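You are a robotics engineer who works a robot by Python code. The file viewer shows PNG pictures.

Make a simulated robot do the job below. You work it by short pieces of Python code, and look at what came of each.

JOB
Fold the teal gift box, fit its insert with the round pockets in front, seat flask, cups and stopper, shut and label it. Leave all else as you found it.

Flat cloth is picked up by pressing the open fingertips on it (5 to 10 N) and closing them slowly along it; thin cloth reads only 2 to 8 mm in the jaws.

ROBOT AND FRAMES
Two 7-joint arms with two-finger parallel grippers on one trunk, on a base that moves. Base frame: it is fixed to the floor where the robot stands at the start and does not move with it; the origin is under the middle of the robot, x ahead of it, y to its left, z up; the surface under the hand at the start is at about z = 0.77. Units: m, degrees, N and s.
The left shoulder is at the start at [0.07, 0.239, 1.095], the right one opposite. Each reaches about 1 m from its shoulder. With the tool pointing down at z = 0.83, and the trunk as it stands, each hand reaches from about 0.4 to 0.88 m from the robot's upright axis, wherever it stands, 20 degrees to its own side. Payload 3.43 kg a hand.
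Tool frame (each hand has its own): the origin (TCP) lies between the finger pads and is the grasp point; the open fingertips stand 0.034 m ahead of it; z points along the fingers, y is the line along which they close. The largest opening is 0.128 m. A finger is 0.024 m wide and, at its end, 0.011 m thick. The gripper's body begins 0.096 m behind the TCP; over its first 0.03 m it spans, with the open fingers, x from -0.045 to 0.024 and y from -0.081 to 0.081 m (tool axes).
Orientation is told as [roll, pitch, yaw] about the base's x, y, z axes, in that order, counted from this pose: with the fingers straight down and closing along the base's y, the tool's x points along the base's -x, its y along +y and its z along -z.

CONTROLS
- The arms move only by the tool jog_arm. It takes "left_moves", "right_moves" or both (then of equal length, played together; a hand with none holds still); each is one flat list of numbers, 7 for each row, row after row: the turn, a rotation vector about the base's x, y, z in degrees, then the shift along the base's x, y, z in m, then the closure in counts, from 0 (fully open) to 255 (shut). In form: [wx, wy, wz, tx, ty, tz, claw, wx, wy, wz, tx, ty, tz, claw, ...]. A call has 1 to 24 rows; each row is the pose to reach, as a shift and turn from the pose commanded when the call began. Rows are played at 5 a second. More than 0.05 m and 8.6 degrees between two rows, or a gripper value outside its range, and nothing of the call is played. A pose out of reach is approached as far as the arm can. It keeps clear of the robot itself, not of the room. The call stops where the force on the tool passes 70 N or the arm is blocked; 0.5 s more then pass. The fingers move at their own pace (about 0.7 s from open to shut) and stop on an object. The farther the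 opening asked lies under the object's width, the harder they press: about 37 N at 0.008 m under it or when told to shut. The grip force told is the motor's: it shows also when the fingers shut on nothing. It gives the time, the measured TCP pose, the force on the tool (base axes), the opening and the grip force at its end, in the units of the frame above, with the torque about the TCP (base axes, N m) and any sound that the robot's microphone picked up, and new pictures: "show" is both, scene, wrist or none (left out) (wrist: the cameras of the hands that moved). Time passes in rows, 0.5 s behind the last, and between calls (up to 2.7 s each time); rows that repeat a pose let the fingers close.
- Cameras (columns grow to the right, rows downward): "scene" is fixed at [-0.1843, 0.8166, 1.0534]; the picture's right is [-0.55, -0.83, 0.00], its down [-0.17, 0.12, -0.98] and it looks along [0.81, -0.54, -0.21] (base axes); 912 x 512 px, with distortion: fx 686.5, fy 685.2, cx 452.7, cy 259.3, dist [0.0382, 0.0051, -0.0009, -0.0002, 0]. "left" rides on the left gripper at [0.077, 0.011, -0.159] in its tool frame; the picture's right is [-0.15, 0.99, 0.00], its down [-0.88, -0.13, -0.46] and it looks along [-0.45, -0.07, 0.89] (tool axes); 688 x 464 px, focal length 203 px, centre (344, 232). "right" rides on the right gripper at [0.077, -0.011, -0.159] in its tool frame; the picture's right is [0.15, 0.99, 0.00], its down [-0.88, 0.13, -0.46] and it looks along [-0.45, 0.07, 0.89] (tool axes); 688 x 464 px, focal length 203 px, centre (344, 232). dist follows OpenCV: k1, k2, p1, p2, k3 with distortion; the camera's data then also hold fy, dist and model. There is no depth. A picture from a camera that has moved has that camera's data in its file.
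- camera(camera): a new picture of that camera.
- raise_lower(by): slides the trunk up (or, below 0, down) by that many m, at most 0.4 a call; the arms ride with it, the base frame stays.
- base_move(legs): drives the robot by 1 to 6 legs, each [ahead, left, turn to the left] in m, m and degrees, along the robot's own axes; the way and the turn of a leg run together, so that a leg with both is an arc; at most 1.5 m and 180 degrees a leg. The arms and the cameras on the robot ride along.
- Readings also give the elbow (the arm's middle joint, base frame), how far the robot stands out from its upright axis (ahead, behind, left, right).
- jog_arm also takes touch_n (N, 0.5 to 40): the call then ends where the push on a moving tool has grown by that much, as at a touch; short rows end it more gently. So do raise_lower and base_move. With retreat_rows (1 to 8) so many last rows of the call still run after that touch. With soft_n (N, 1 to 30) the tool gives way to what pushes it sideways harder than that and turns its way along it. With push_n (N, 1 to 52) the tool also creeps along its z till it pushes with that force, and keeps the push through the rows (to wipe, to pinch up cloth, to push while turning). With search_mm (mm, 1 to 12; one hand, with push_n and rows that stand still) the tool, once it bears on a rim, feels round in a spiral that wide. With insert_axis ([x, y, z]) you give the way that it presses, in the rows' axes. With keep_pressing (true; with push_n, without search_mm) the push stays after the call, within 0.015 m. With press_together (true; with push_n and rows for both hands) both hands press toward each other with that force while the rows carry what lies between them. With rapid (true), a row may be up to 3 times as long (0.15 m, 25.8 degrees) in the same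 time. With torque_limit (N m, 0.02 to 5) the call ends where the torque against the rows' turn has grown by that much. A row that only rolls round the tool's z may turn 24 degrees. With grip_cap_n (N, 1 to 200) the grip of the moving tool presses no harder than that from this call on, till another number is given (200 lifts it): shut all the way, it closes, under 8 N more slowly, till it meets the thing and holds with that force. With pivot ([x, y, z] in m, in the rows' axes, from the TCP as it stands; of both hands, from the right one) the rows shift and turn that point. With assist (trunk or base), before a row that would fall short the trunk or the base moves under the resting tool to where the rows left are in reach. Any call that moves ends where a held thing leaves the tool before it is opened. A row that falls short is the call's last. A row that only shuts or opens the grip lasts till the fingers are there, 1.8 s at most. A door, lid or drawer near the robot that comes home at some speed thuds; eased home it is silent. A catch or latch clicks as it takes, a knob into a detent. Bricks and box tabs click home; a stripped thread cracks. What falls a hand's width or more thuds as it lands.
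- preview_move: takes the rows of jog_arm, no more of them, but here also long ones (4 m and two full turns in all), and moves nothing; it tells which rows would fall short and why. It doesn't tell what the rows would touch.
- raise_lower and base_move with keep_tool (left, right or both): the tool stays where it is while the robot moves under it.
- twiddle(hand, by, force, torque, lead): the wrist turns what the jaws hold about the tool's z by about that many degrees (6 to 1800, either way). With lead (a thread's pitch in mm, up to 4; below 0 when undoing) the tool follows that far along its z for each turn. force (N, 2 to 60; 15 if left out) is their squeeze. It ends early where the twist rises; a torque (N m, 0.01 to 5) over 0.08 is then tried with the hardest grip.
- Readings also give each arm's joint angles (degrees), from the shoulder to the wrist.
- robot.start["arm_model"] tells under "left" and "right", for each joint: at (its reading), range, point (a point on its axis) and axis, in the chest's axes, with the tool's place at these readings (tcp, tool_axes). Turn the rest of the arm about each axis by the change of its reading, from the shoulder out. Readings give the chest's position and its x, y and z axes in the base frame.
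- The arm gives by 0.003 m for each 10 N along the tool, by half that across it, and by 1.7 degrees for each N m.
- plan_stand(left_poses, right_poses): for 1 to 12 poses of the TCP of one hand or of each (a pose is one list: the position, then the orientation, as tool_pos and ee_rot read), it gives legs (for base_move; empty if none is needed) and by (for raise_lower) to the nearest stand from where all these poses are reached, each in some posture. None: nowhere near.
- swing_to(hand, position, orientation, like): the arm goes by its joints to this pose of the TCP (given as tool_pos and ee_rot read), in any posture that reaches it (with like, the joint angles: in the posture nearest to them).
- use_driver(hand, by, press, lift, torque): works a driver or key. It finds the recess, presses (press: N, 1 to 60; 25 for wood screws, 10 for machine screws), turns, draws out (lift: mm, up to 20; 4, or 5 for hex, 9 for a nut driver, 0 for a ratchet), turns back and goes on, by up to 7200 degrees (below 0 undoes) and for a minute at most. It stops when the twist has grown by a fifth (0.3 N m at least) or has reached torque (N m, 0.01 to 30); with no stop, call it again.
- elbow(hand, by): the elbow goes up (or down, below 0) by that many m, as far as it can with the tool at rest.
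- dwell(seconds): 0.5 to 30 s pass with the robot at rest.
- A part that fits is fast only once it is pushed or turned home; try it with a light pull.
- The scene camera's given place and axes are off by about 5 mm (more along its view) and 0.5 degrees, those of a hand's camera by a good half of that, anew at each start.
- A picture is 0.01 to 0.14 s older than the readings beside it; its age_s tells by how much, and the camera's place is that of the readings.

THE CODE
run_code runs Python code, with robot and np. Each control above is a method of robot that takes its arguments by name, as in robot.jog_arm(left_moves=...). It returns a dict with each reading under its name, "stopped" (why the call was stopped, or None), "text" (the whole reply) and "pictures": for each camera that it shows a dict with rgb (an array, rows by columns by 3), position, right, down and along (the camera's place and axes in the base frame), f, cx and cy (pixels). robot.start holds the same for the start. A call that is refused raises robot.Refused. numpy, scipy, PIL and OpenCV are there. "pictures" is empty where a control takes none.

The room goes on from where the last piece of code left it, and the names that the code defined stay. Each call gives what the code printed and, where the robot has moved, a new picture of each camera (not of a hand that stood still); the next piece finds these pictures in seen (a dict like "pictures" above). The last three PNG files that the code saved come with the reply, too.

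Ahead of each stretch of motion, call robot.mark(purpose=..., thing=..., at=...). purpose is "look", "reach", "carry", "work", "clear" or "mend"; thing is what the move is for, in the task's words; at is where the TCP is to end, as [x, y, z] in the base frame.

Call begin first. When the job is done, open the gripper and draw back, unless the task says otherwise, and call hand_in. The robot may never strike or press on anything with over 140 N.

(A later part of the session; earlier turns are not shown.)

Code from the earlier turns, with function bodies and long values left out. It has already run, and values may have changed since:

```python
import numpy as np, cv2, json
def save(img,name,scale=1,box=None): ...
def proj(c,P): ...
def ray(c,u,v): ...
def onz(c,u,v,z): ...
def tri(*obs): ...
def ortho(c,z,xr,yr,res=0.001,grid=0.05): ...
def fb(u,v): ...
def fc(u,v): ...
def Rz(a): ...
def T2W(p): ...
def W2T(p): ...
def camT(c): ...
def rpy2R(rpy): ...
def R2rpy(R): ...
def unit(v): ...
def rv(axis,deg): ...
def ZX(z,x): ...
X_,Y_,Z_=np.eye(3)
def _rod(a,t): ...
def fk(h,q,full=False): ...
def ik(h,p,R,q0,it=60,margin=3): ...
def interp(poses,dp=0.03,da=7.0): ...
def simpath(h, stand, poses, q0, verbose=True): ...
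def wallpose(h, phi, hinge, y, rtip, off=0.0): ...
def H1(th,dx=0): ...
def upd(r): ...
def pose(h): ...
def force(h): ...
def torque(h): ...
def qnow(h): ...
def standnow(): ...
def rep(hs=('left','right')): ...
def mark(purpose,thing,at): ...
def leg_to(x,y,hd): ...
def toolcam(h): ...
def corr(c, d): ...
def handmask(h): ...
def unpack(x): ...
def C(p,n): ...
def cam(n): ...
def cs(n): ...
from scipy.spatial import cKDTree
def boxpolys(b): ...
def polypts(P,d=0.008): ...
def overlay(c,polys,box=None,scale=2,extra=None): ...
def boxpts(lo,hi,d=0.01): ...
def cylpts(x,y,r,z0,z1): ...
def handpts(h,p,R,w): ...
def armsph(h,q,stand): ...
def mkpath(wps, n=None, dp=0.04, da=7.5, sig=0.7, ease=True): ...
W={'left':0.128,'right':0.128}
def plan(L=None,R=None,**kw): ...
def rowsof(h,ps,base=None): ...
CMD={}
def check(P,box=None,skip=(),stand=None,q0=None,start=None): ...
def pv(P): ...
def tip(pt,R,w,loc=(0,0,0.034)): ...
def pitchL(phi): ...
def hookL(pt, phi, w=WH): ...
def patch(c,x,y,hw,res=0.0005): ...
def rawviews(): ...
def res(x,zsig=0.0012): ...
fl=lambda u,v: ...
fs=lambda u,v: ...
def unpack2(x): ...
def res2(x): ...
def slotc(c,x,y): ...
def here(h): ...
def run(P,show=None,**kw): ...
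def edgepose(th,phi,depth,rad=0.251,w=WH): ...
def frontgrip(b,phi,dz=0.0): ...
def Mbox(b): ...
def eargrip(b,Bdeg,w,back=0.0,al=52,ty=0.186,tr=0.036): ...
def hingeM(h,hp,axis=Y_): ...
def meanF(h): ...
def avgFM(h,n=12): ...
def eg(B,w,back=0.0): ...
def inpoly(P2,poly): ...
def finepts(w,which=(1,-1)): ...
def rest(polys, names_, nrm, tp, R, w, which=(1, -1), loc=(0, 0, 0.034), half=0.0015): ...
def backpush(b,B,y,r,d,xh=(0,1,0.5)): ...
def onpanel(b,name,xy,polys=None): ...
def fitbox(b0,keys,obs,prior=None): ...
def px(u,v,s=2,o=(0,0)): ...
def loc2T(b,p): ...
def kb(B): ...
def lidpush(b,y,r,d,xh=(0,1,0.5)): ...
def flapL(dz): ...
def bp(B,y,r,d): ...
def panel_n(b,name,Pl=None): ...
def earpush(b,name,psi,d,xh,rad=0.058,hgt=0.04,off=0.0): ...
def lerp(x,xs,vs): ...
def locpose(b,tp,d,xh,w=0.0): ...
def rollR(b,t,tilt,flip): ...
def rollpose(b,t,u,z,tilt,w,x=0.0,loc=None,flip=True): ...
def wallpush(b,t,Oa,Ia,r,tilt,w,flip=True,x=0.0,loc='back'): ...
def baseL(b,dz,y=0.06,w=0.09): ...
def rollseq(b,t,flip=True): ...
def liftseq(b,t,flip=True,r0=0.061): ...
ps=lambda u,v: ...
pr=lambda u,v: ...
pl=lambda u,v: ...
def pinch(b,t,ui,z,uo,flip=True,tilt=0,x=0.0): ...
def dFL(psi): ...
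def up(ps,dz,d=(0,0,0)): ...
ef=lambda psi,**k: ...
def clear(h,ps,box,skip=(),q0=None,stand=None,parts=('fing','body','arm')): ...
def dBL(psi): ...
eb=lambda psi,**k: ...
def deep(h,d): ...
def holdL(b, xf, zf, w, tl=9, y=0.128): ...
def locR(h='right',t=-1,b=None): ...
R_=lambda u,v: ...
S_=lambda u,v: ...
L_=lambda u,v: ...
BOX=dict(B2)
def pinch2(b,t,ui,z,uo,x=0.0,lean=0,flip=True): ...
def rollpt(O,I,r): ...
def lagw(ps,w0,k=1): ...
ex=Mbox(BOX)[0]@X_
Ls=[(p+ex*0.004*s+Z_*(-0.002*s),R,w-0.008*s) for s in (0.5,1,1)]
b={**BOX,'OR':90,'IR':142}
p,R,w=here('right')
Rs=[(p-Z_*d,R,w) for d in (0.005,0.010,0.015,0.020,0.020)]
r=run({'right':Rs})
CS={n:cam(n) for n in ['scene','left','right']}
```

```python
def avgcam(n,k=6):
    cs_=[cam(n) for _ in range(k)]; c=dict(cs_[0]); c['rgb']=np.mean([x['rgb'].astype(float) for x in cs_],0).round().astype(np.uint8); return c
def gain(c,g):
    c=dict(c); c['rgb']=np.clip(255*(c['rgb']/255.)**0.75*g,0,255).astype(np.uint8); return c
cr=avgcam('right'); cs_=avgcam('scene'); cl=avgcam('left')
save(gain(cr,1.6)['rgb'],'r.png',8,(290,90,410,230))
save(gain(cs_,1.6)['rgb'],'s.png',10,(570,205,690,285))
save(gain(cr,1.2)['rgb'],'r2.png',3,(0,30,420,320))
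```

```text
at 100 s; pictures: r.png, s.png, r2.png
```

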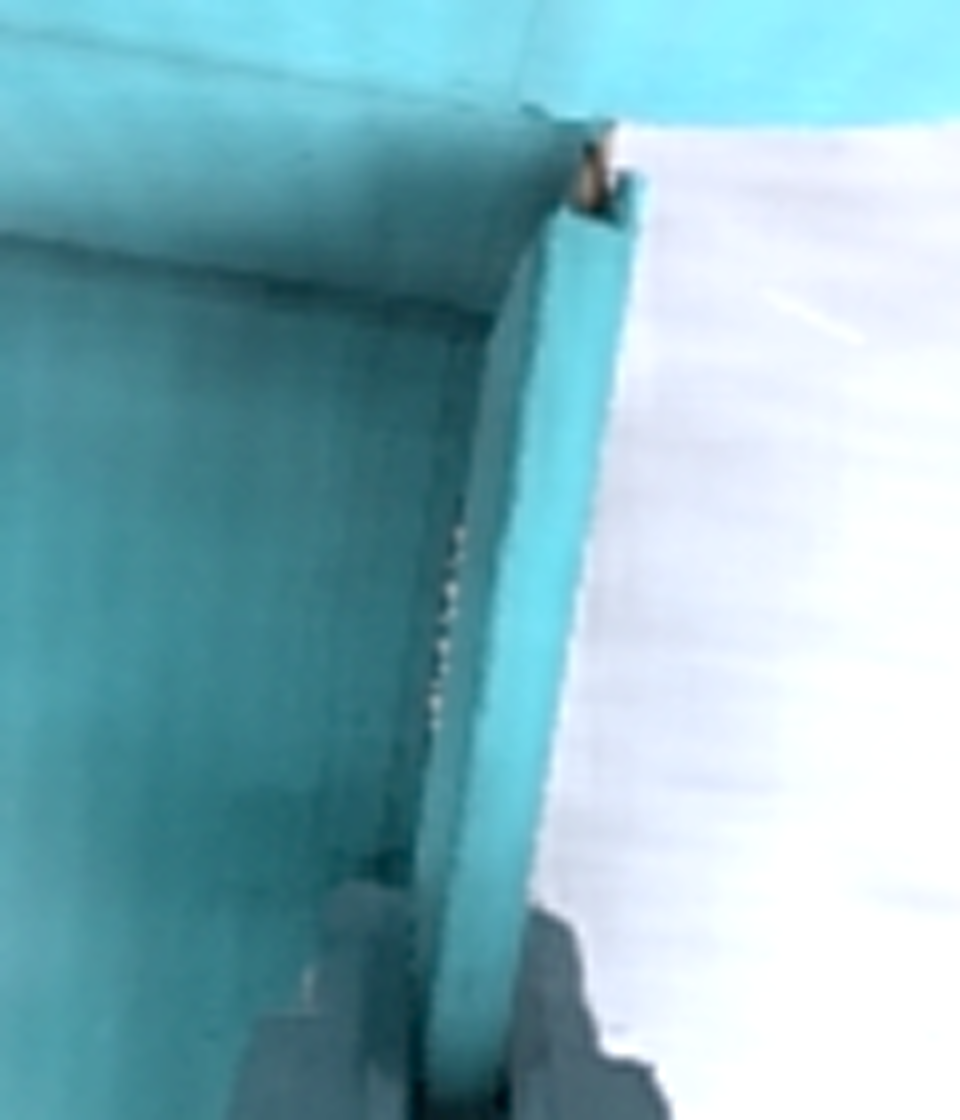

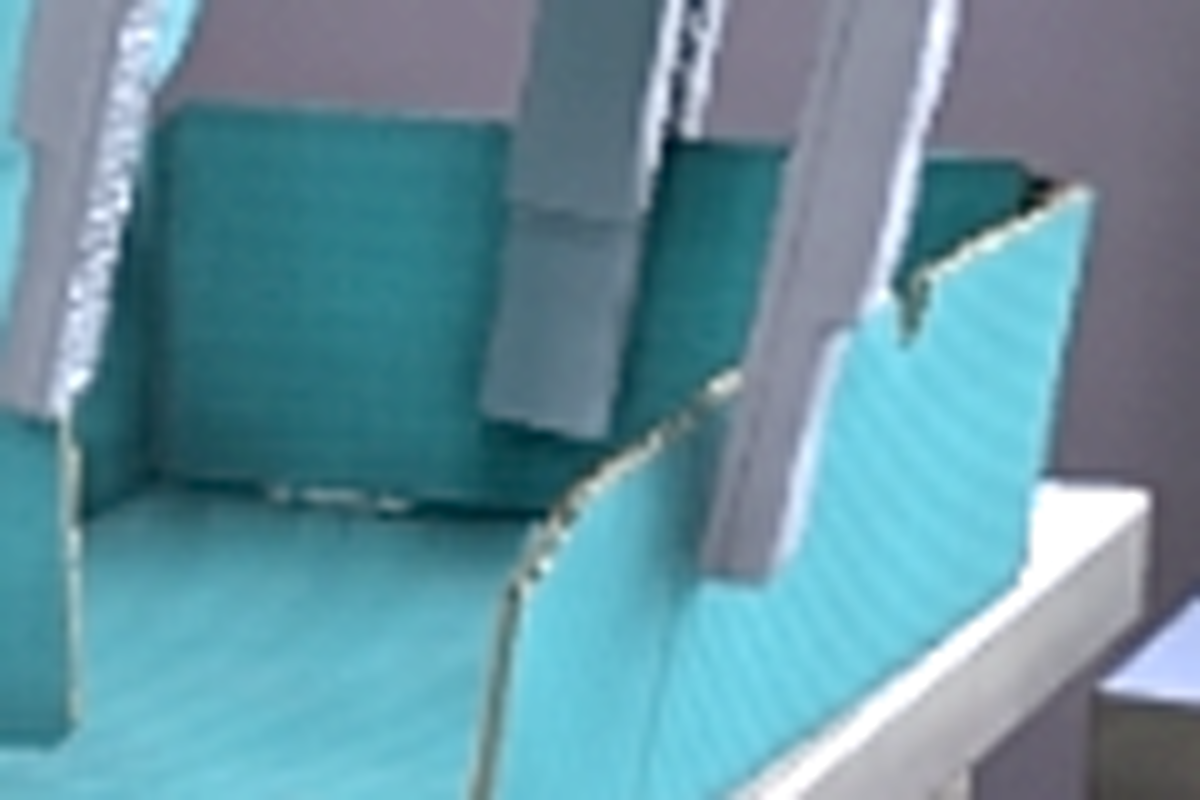

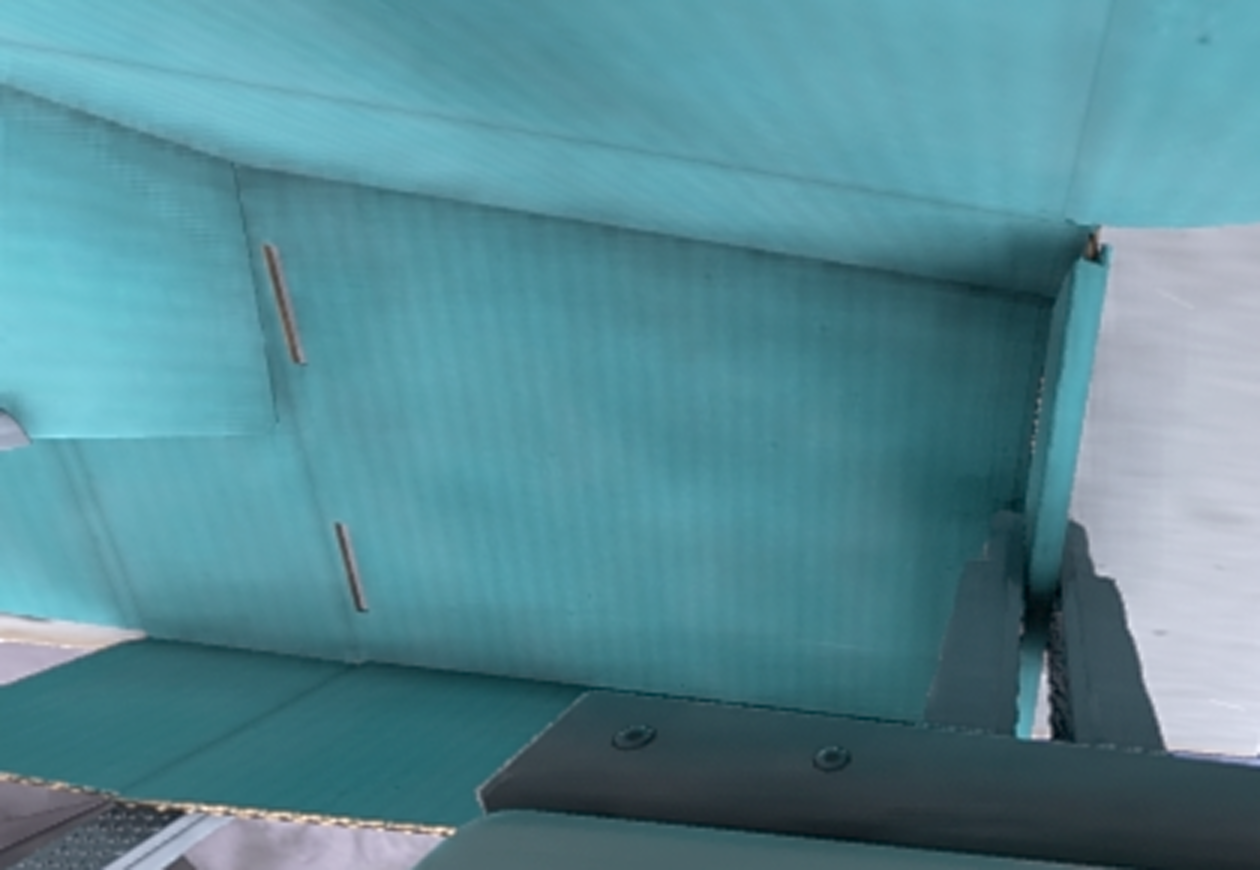

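```python
def snd(r): return [l for l in r['text'].split('\n') if not any(l.startswith(s) for s in ('time_s','left_','right_','right joints','left joints','trunk travel','robot x','stands out','chest '))]
def run(P,show=None,**kw):
    n=len(next(iter(P.values()))); k=int(np.ceil(n/24)); m=int(np.ceil(n/k))
    for i in range(0,n,m):
        a={h+'_moves':rowsof(h,P[h][i:i+m],here(h)[:2]) for h in P}
        r=upd(robot.jog_arm(**a,**kw))
        for h in P:
            last=P[h][i:i+m][-1]; W[h]=last[2]; CMD[h]=(np.array(last[0]),last[1],last[2])
            if r['stopped'] or any(x in kw for x in('push_n','soft_n')): CMD.pop(h)
            elif np.linalg.norm(pose(h)[0]-last[0])>0.004: print('off',h,pose(h)[0]-last[0])
        for l in snd(r)+[l for l in r['text'].split('\n') if 'mean' in l.split(':')[0]]: print('  >',l)
        if r['stopped']: print('STOPPED',r['stopped']); break
    return r
p,R,w=here('right')
Rs=[(p+Z_*d,R,0.0) for d in (0.009,0.009,0.009,0.002,-0.005,-0.012,-0.016,-0.016)]
r=run({'right':Rs}); rep(); print(locR())
cr=avgcam('right',3); cs_=avgcam('scene',3)
save(gain(cr,1.6)['rgb'],'r.png',8,(290,90,410,230))
save(gain(cs_,1.6)['rgb'],'s.png',10,(570,205,690,285))
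```

```text
off right [-0.001  -0.0001  0.022 ]
t 101.4 stopped: None []
  l p [-0.1057  0.0436  0.8749] z [ 0.155  0.006 -0.988] x [ 0.05  -0.999  0.002] F [-0.  -0.2  0.1] M [ 0.05 -0.01  0.01] w 0.1048 g 0.1 q [  94.    6. -108.  110. -101.   75.   18.]
  r p [-0.0646 -0.2212  0.8328] z [ 0.13  -0.009 -0.991] x [ 0.991 -0.03   0.131] F [-4.8 -5.6 42.4] M [ 0.3  -0.09 -0.21] w 0.0086 g 37.2 q [  69.   61.  -84.  119. -112.   81.   62.]
{'x': np.float64(0.0039), 'ui': np.float64(0.1275), 'uo': np.float64(0.1361), 'z': np.float64(0.0191)}
at 101 s; pictures: scene, right, r.png, s.png
```

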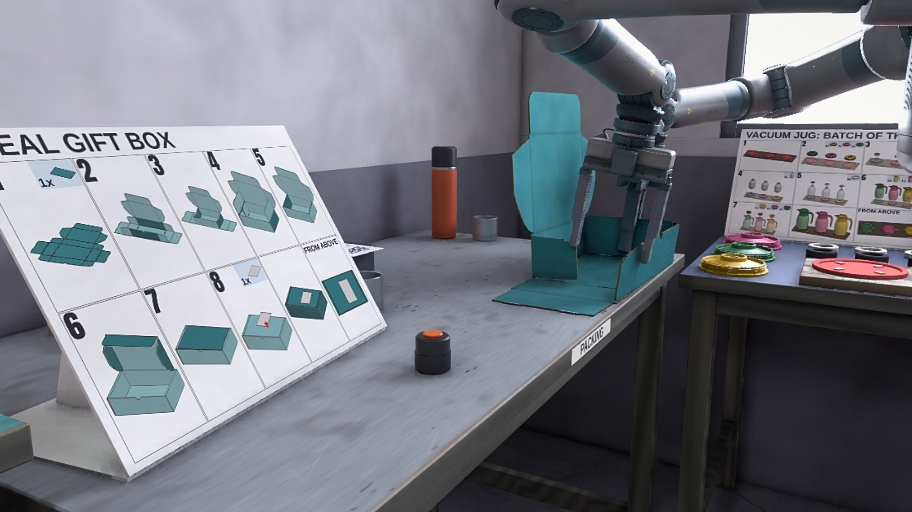

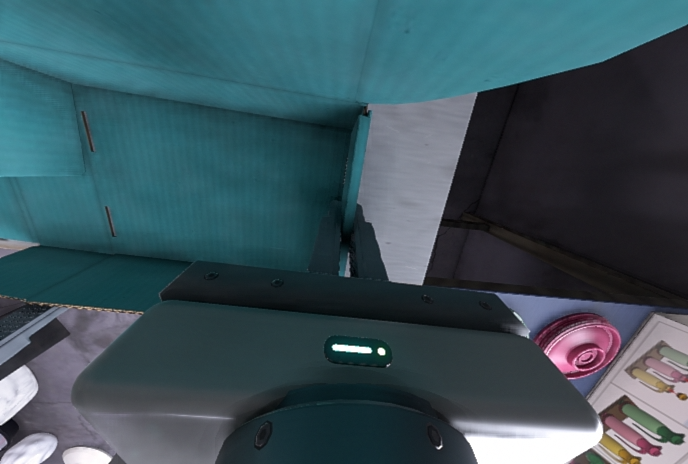

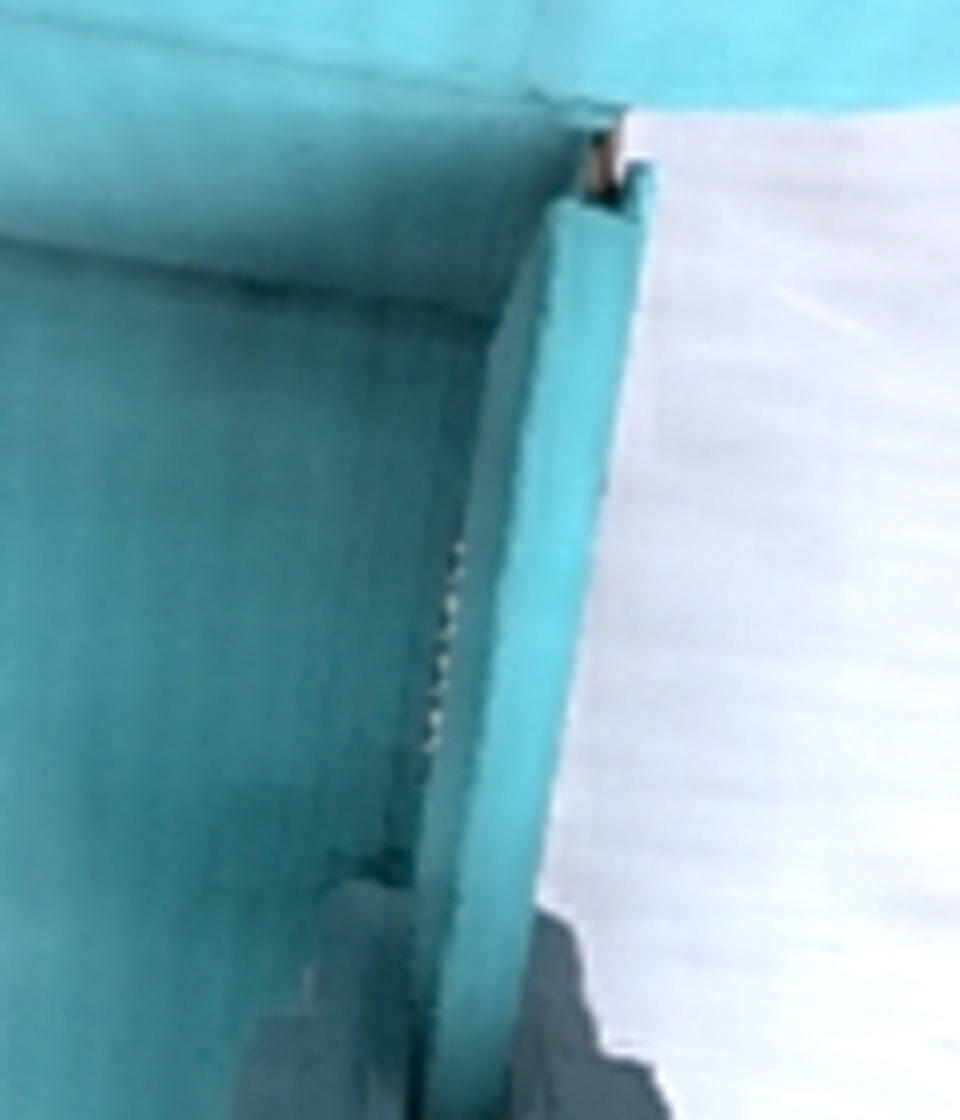

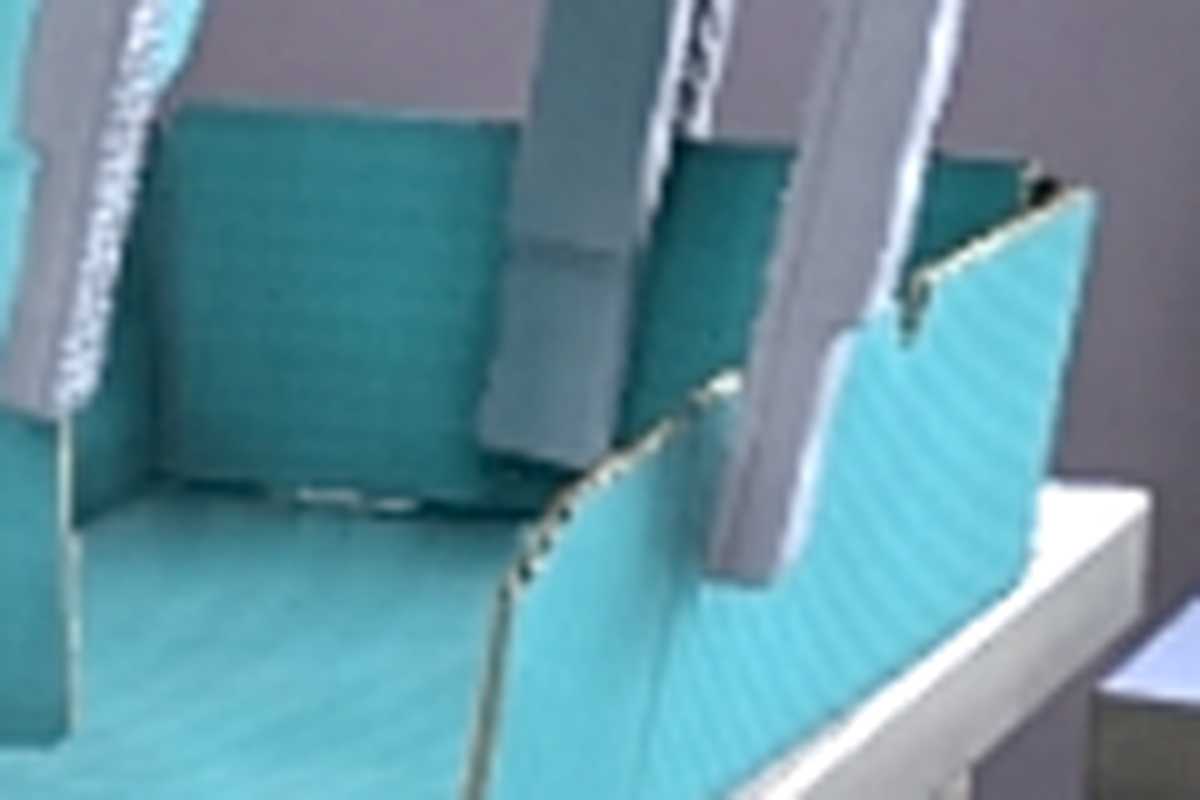

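```python
cl=avgcam('left',3)
save(gain(cs_,1.1)['rgb'],'s.png',6,(490,190,700,330))
save(gain(cl,1.2)['rgb'],'l.png',4,(180,0,460,300))
save(gain(cr,1.2)['rgb'],'r2.png',3,(0,30,420,320))
```

```text
at 101 s; pictures: s.png, l.png, r2.png
```

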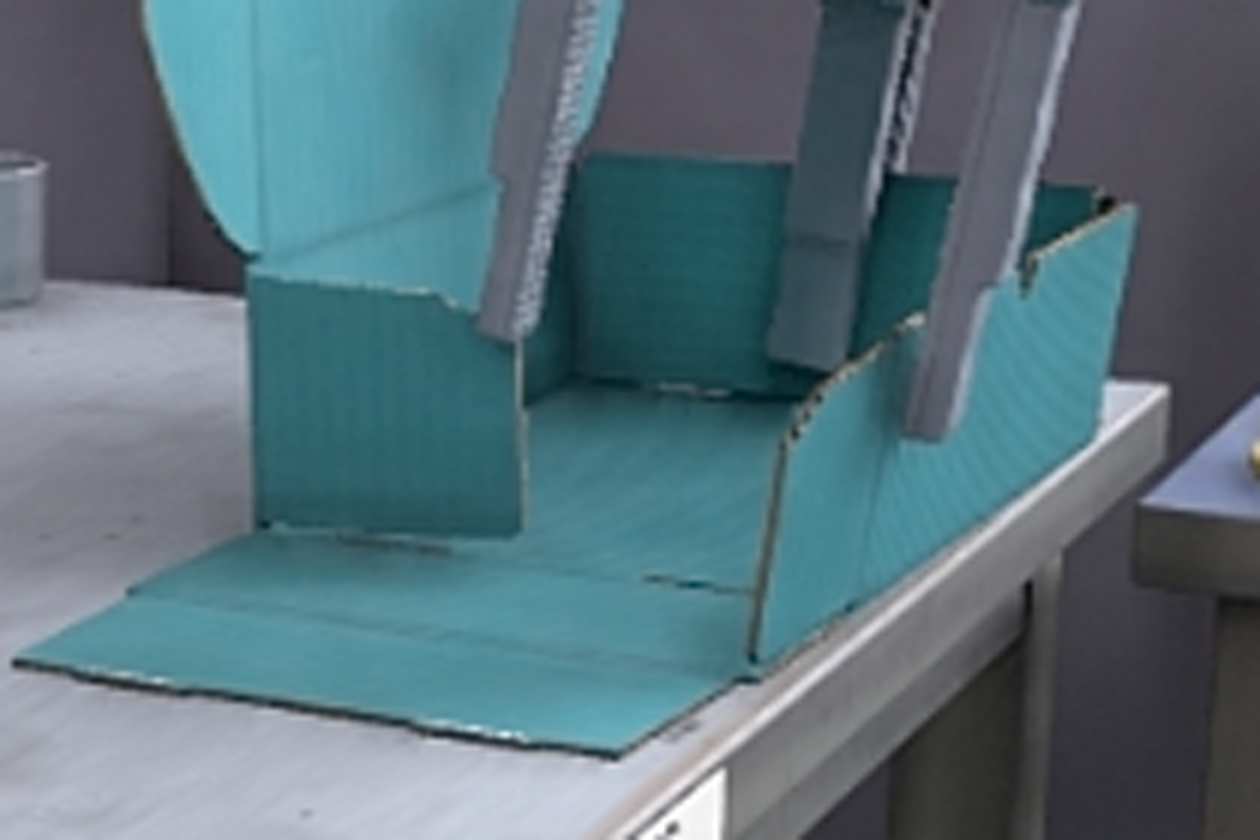

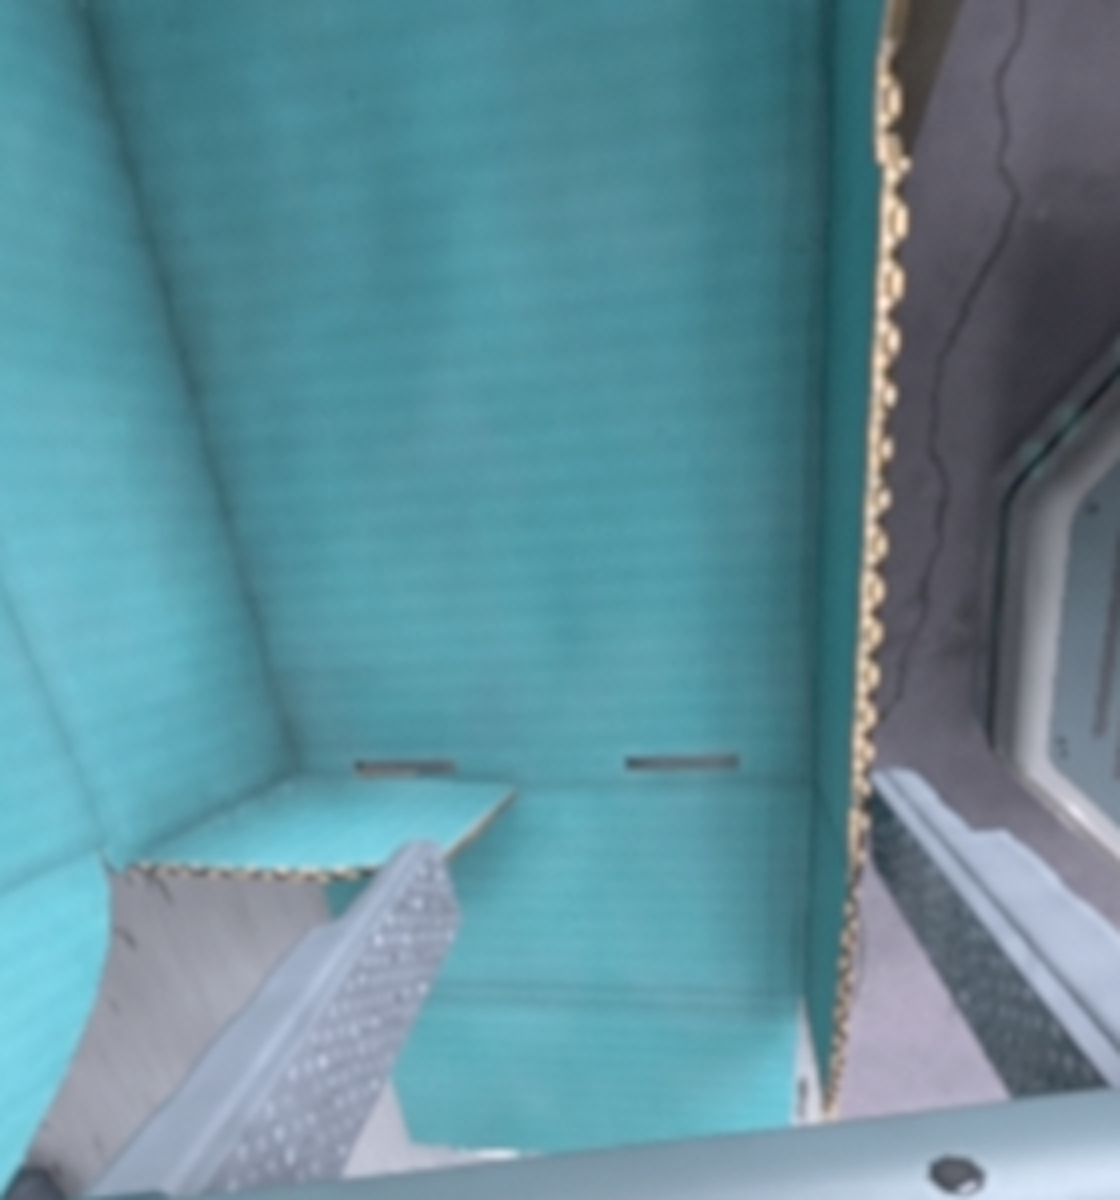

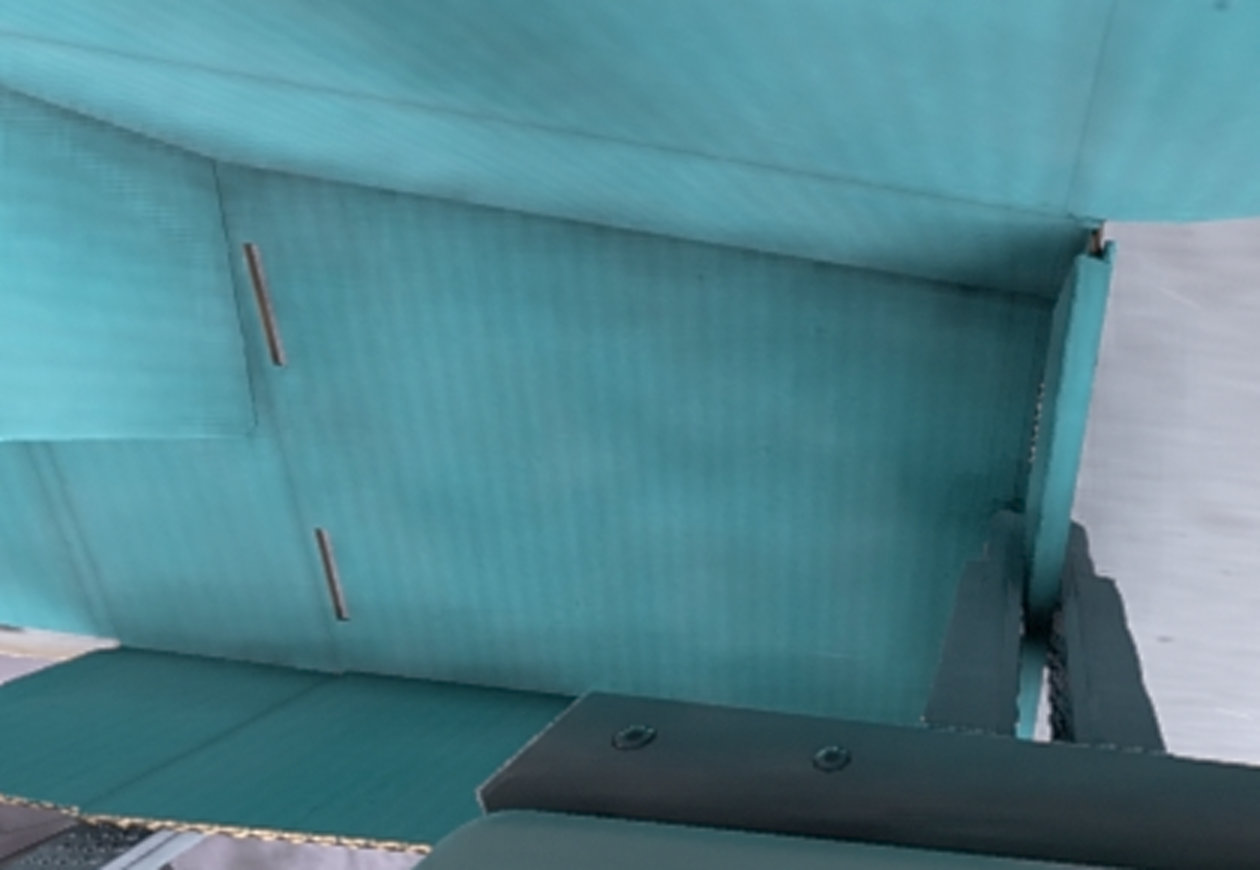

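```python
R_=lambda u,v: px(u,v,3,(0,30)); S_=lambda u,v: px(u,v,6,(490,190)); L_=lambda u,v: px(u,v,4,(180,0))
obs=[(cr,'base',(0.046,0.1275),R_(265,305)),(cr,'base',(-0.046,0.1275),R_(332,574)),(cr,'B',(0.1655,-0.131),R_(1100,223)),(cr,'OR',(0.0875,-0.213),R_(1110,244)),(cr,'BL',(0.0905,0.213),R_(256,434)),(cr,'F',(-0.1655,0.131),R_(75,815)),
 (cs_,'IL',(0.0805,0.2955),S_(13,662)),(cs_,'IL',(-0.0805,0.2955),S_(618,755)),(cs_,'F',(-0.1655,-0.131),S_(1131,204)),(cs_,'B',(0.1655,0.131),S_(248,265)),(cs_,'FL',(-0.0905,0.213),S_(753,660)),(cs_,'F',(-0.087,-0.131),S_(1095,438)),
 (cs_,'BL',(0.0905,0.213),S_(526,535)),(cs_,'FL',(-0.147,0.213),S_(783,445)),
 (cl,'base',(-0.046,0.1275),L_(682,763)),(cl,'base',(0.046,0.1275),L_(405,767)),(cl,'B',(0.1655,0.131),L_(115,872)),(cl,'BL',(0.0905,0.213),L_(517,790))]
B2=fitbox({**BOX,'OR':90,'IR':180},['x','y','yaw','F','B','OR','BL','FL'],obs); B2.update(FR=90,BR=90)
def onplane(c,uv,p0,n):
    d=ray(c,*uv); d=d[1] if isinstance(d,tuple) else d
    o=np.array(c['position']); return o+d*((p0-o)@n)/(d@n)
def toloc(b,p): Rb,tb=Mbox(b); return Rb.T@(p-tb)
Rb,tb=Mbox(B2)
for nm,uv in (('top',S_(650,155)),('top',S_(920,176)),('top',S_(1080,186)),('foot',S_(620,385)),('tab',S_(680,388)),('tab',S_(715,394)),('Ftop',S_(1131,201))):
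    print(nm,toloc(B2,onplane(cs_,uv,loc2T(B2,(0,-0.128,0)),Rb@Y_)).round(4))
print(locR(b=B2))
save(overlay(gain(cs_,1.1),boxpolys(B2),(490,190,700,330),6),'s.png')
```

```text
{'x': -0.0579, 'y': -0.0895, 'yaw': -2.1715, 'F': 84.071, 'B': 86.633, 'OR': 91.0448, 'BL': 89.2046, 'FL': 0.265} res [0.3 0.4 1.9 0.3 0.1 1.6 0.4 0.8 0.6 0.6 0.5 1.7 1.2 0.6 0.5 0.9 1.  0.9]
top [ 0.0605 -0.128   0.0828]
top [-0.0301 -0.128   0.0824]
top [-0.0809 -0.128   0.0829]
foot [ 0.0673 -0.128   0.003 ]
tab [ 0.0463 -0.128   0.0042]
tab [ 0.0341 -0.128   0.0033]
Ftop [-0.0969 -0.128   0.0793]
{'x': np.float64(0.0027), 'ui': np.float64(0.1277), 'uo': np.float64(0.1363), 'z': np.float64(0.0191)}
at 101 s; pictures: s.png
```

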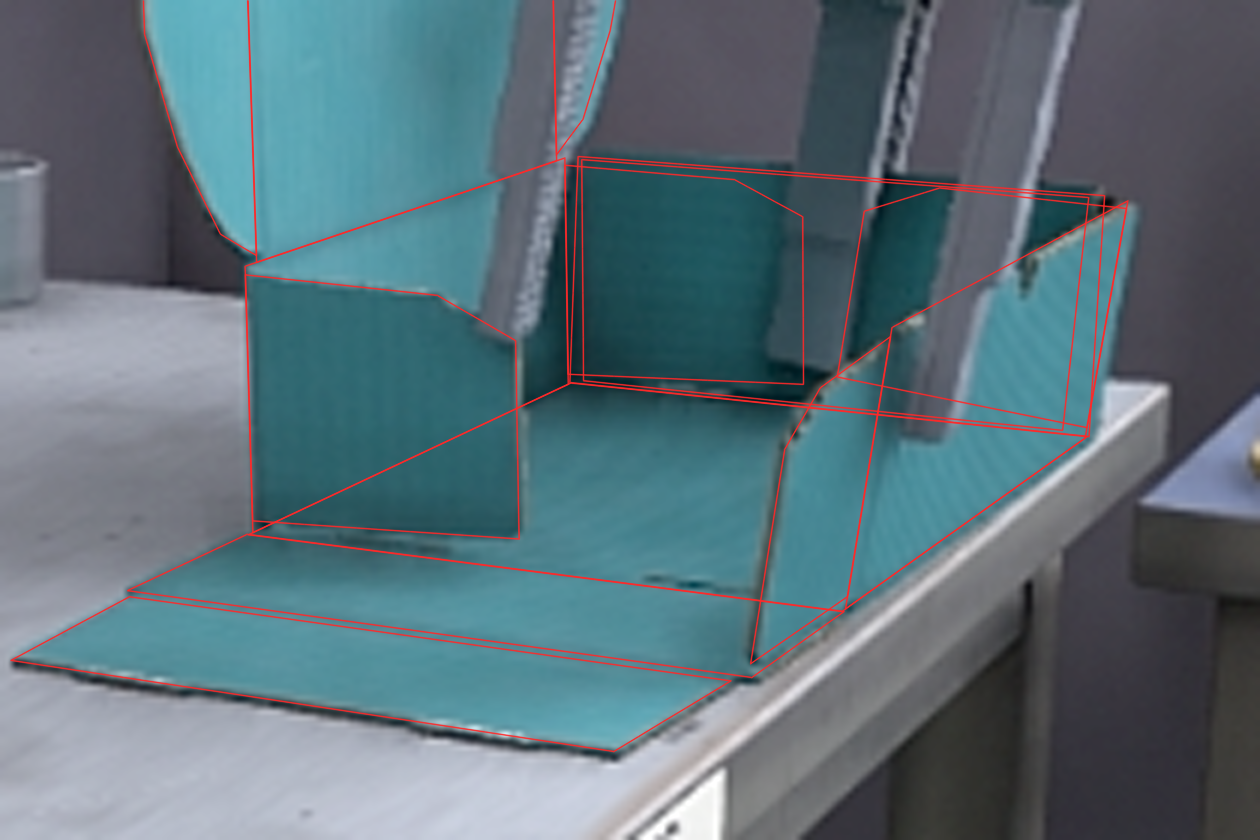

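```python
BOX=dict(B2); BOX['OR']=90
p,R,w=here('right'); ey=Mbox(BOX)[0]@Y_
Rs=[(p+Z_*0.011,R,0.0),(p+Z_*0.020,R,0.0),(p+Z_*0.021,R,0.009),(p+Z_*0.024+ey*0.002,R,0.015),(p+Z_*0.03+ey*0.003,R,0.018)]
mark('work','gift box inner side wall (check the tabs)',Rs[-1][0])
r=run({'right':Rs}); rep(); print(locR())
cr=avgcam('right',3); cs_=avgcam('scene',3)
save(gain(cr,1.6)['rgb'],'r.png',8,(290,90,410,230))
save(gain(cs_,1.6)['rgb'],'s.png',10,(570,205,690,285))
```

```text
off right [0.0003 0.0007 0.0042]
t 103.2 stopped: None []
  l p [-0.1035  0.0429  0.8747] z [ 0.155  0.005 -0.988] x [ 0.052 -0.999  0.003] F [0.4 0.5 1.9] M [-0.02 -0.07  0.04] w 0.1048 g 0.0 q [  94.    6. -107.  110. -101.   75.   19.]
  r p [-0.0632 -0.2174  0.845 ] z [ 0.115 -0.013 -0.993] x [ 0.993 -0.023  0.115] F [ 0.5 -0.4 -0.2] M [ 0.03  0.03 -0.07] w 0.0182 g 2.1 q [  71.   61.  -83.  120. -110.   83.   62.]
{'x': np.float64(0.0035), 'ui': np.float64(0.1192), 'uo': np.float64(0.1374), 'z': np.float64(0.0312)}
at 103 s; pictures: scene, right, r.png, s.png
```

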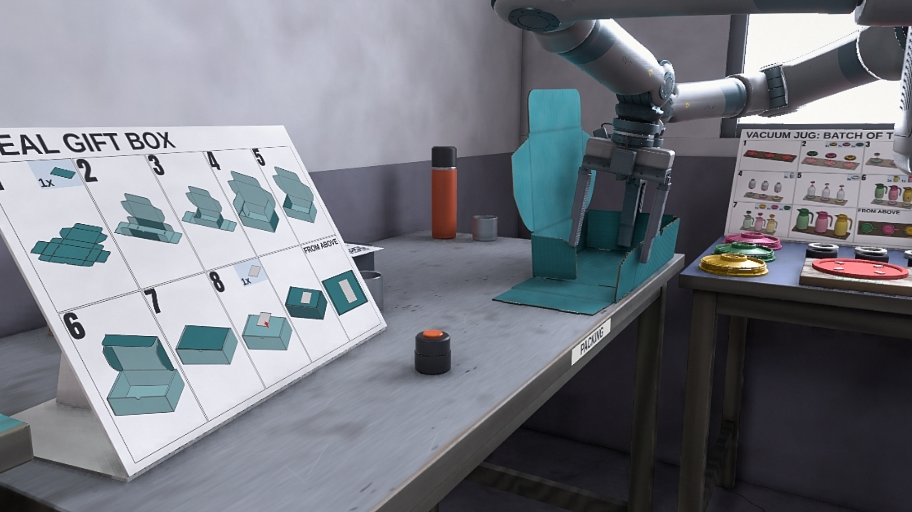

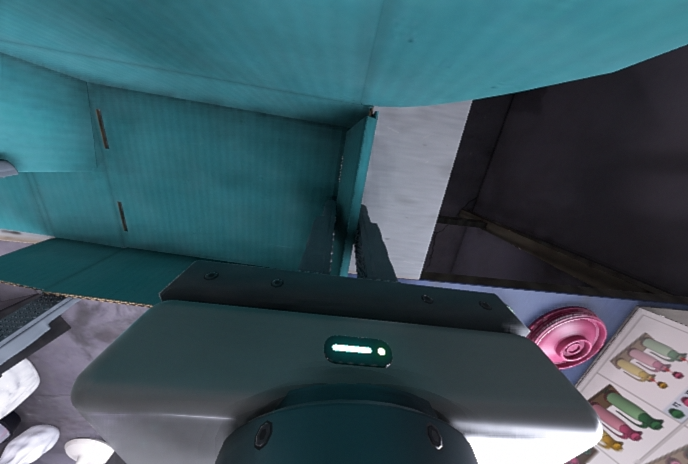

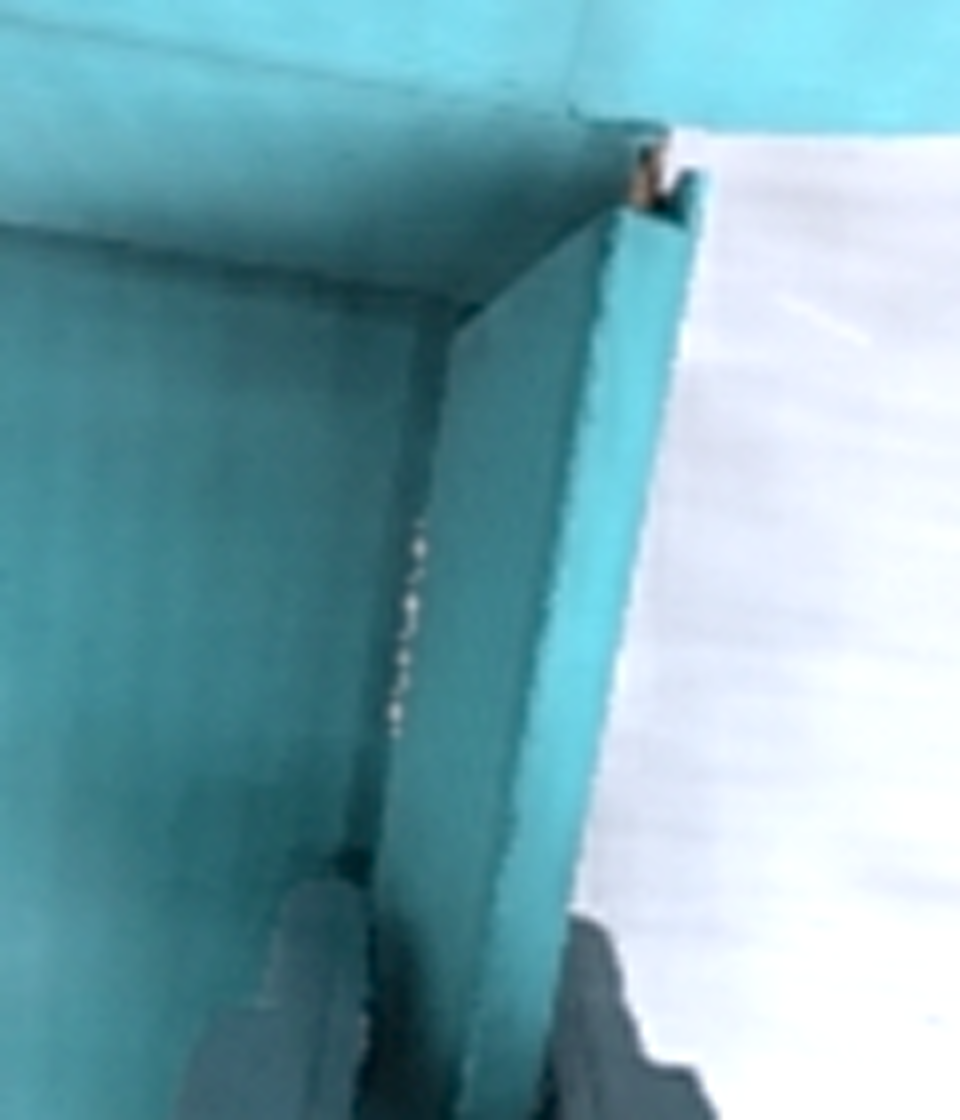

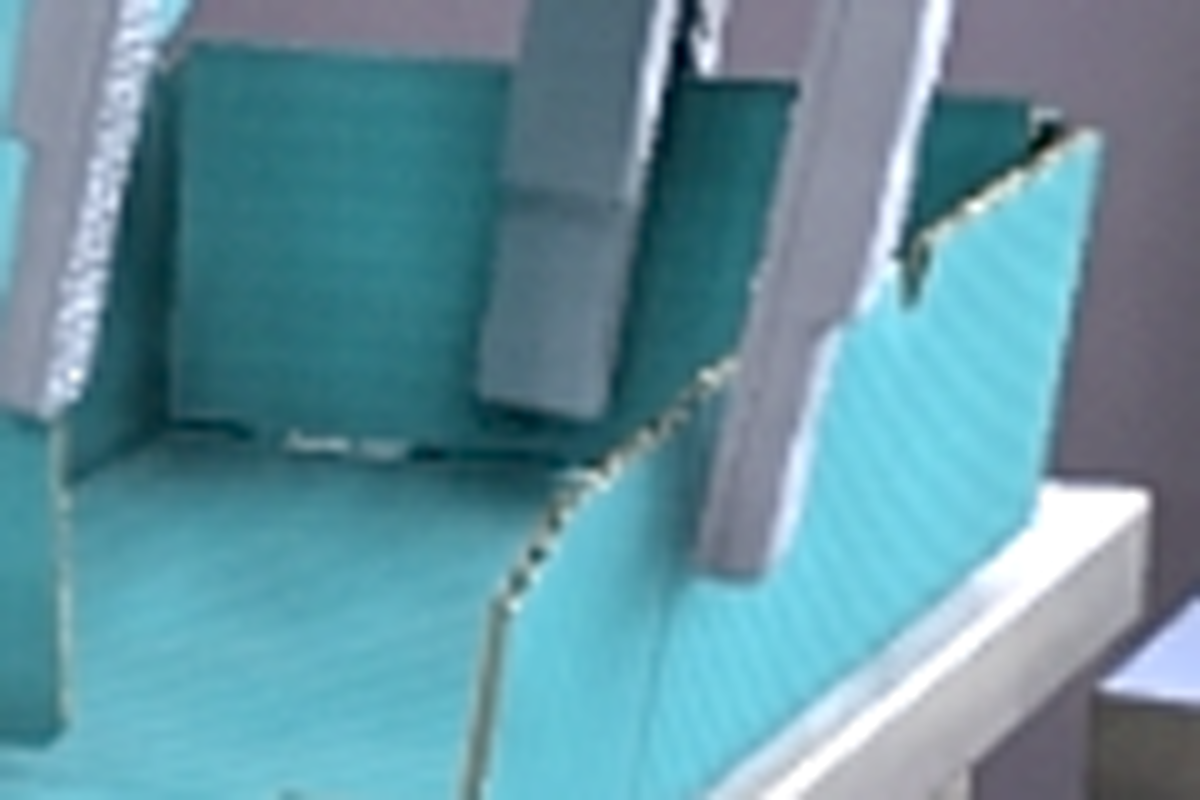

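```python
def toppress(b,t,z,tilt,w,x=0.0,u=0.1288,az=0):
    # hand comes from the other side; its tip's lower edge is at (x,t*u,z)
    Rb,tb=Mbox(b); R=Rb@rv(Z_,az)@rv(X_,t*tilt)@ZX(-Z_,t*Y_)
    return (tb+Rb@np.array([x,t*u,z])-R@np.array([-0.012,0,0.034]),R,w)
Rp=pinch2(BOX,-1,0.127,0.016,0.135,x=0.004,lean=6)
def hh(Lp,Rp):
    a=handpts('left',*Lp); b=handpts('right',*Rp); t=cKDTree(np.vstack([b['fing'],b['body']])); return round(t.query(np.vstack([a['fing'],a['body']]))[0].min(),3)
for tilt,w,x,az in ((55,0.0,-0.045,0),(60,0.0,-0.045,0),(65,0,-0.045,0),(60,0.0,-0.045,20),(55,0,-0.05,30),(50,0,-0.05,40),(45,0,-0.055,50),(60,0.07,0,0)):
    Lp=toppress(BOX,-1,0.082,tilt,w,x,az=az); print(tilt,w,x,az,(Lp[1][:,2]).round(2),hh(Lp,Rp),clear('left',Lp,BOX,skip=('IR','OR','FR','BR')))
```

```text
55 0.0 -0.045 0 [-0.03 -0.82 -0.57] 0.002 ([(0.039, 'fing-b_F'), (0.051, 'body-b_F'), (0.056, 'body-b_lid')], np.float64(0.0), array([  72.,    2.,  -94.,   93., -106.,   32.,   -2.]))
60 0.0 -0.045 0 [-0.03 -0.87 -0.5 ] 0.003 ([(0.039, 'fing-b_F'), (0.04, 'body-b_F'), (0.055, 'body-b_lid')], np.float64(0.0), array([  70.,    3.,  -95.,   93., -106.,   26.,   -5.]))
65 0 -0.045 0 [-0.03 -0.91 -0.42] 0.003 ([(0.028, 'body-b_F'), (0.038, 'fing-b_F'), (0.054, 'body-b_lid')], np.float64(0.0), array([  69.,    5.,  -97.,   93., -104.,   18.,   -8.]))
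60 0.0 -0.045 20 [ 0.27 -0.82 -0.5 ] 0.002 ([(0.032, 'fing-b_F'), (0.04, 'body-b_F'), (0.076, 'arm-b_F')], np.float64(0.0), array([  64.,    2.,  -92.,  104., -153.,   43.,   44.]))
55 0 -0.05 30 [ 0.38 -0.72 -0.57] 0.003 ([(0.031, 'fing-b_F'), (0.051, 'body-b_F'), (0.081, 'fing-b_base')], np.float64(0.0), array([  68.,   -2.,  -96.,  106., -157.,   56.,   60.]))
50 0 -0.05 40 [ 0.47 -0.61 -0.64] 0.004 ([(0.031, 'fing-b_F'), (0.061, 'body-b_F'), (0.081, 'fing-b_base')], np.float64(0.0), array([  73.,   -8.,  -99.,  105., -155.,   67.,   72.]))
45 0 -0.055 50 [ 0.52 -0.47 -0.71] 0.007 ([(0.028, 'fing-b_F'), (0.072, 'body-b_F'), (0.081, 'fing-b_base')], np.float64(0.0), array([  77.,  -14., -101.,  103., -148.,   76.,   82.]))
60 0.07 0 0 [-0.03 -0.87 -0.5 ] 0.001 ([(0.01, 'body-b_lid'), (0.028, 'body-b_tuck'), (0.039, 'fing-b_lid')], np.float64(0.0), array([ 69.,   2., -91.,  85., -91.,  28., -22.]))
at 103 s; pictures: none, as the robot has not moved
```

```python
for zr in (0.03,0.042):
  Rp=pinch2(BOX,-1,0.127,zr,0.135,x=0.004,lean=6)
  for tilt,w,x,az in ((60,0.0,-0.05,0),(66,0,-0.05,0),(70,0,-0.05,0),(65,0.0,-0.05,20),(60,0,-0.055,35),(55,0,-0.06,50)):
    Lp=toppress(BOX,-1,0.082,tilt,w,x,az=az); print(zr,tilt,w,x,az,(Lp[1][:,2]).round(2),hh(Lp,Rp),clear('left',Lp,BOX,skip=('IR','OR','FR','BR')))
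```

```text
0.03 60 0.0 -0.05 0 [-0.03 -0.87 -0.5 ] 0.002 ([(0.034, 'fing-b_F'), (0.04, 'body-b_F'), (0.06, 'body-b_lid')], np.float64(0.0), array([  70.,    4.,  -95.,   94., -108.,   26.,   -3.]))
0.03 66 0 -0.05 0 [-0.03 -0.91 -0.41] 0.011 ([(0.026, 'body-b_F'), (0.034, 'fing-b_F'), (0.059, 'body-b_lid')], np.float64(0.0), array([  69.,    5.,  -97.,   94., -106.,   17.,   -6.]))
0.03 70 0 -0.05 0 [-0.04 -0.94 -0.34] 0.017 ([(0.016, 'body-b_F'), (0.032, 'fing-b_F'), (0.054, 'arm-b_F')], np.float64(0.0), array([  71.,    5., -102.,   94., -102.,    8.,   -9.]))
0.03 65 0.0 -0.05 20 [ 0.28 -0.86 -0.42] 0.011 ([(0.026, 'fing-b_F'), (0.028, 'body-b_F'), (0.062, 'arm-b_F')], np.float64(0.0), array([  59.,    4.,  -91.,  105., -160.,   40.,   44.]))
0.03 60 0 -0.055 35 [ 0.47 -0.73 -0.5 ] 0.021 ([(0.024, 'fing-b_F'), (0.04, 'body-b_F'), (0.081, 'fing-b_base')], np.float64(0.014), array([  60.,   -1.,  -90.,  108., -161.,   62.,   55.]))
0.03 55 0 -0.06 50 [ 0.61 -0.55 -0.57] 0.027 ([(0.021, 'fing-b_F'), (0.051, 'body-b_F'), (0.081, 'fing-b_base')], np.float64(0.0), array([  85.,  -16., -113.,  107., -160.,   73.,  102.]))
0.042 60 0.0 -0.05 0 [-0.03 -0.87 -0.5 ] 0.011 ([(0.034, 'fing-b_F'), (0.04, 'body-b_F'), (0.06, 'body-b_lid')], np.float64(0.0), array([  70.,    4.,  -95.,   94., -108.,   26.,   -3.]))
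0.042 66 0 -0.05 0 [-0.03 -0.91 -0.41] 0.018 ([(0.026, 'body-b_F'), (0.034, 'fing-b_F'), (0.059, 'body-b_lid')], np.float64(0.0), array([  69.,    5.,  -97.,   94., -106.,   17.,   -6.]))
0.042 70 0 -0.05 0 [-0.04 -0.94 -0.34] 0.021 ([(0.016, 'body-b_F'), (0.032, 'fing-b_F'), (0.054, 'arm-b_F')], np.float64(0.0), array([  71.,    5., -102.,   94., -102.,    8.,   -9.]))
0.042 65 0.0 -0.05 20 [ 0.28 -0.86 -0.42] 0.021 ([(0.026, 'fing-b_F'), (0.028, 'body-b_F'), (0.062, 'arm-b_F')], np.float64(0.0), array([  59.,    4.,  -91.,  105., -160.,   40.,   44.]))
0.042 60 0 -0.055 35 [ 0.47 -0.73 -0.5 ] 0.025 ([(0.024, 'fing-b_F'), (0.04, 'body-b_F'), (0.081, 'fing-b_base')], np.float64(0.014), array([  60.,   -1.,  -90.,  108., -161.,   62.,   55.]))
0.042 55 0 -0.06 50 [ 0.61 -0.55 -0.57] 0.028 ([(0.021, 'fing-b_F'), (0.051, 'body-b_F'), (0.081, 'fing-b_base')], np.float64(0.0), array([  85.,  -16., -113.,  107., -160.,   73.,  102.]))
at 103 s; pictures: none, as the robot has not moved
```

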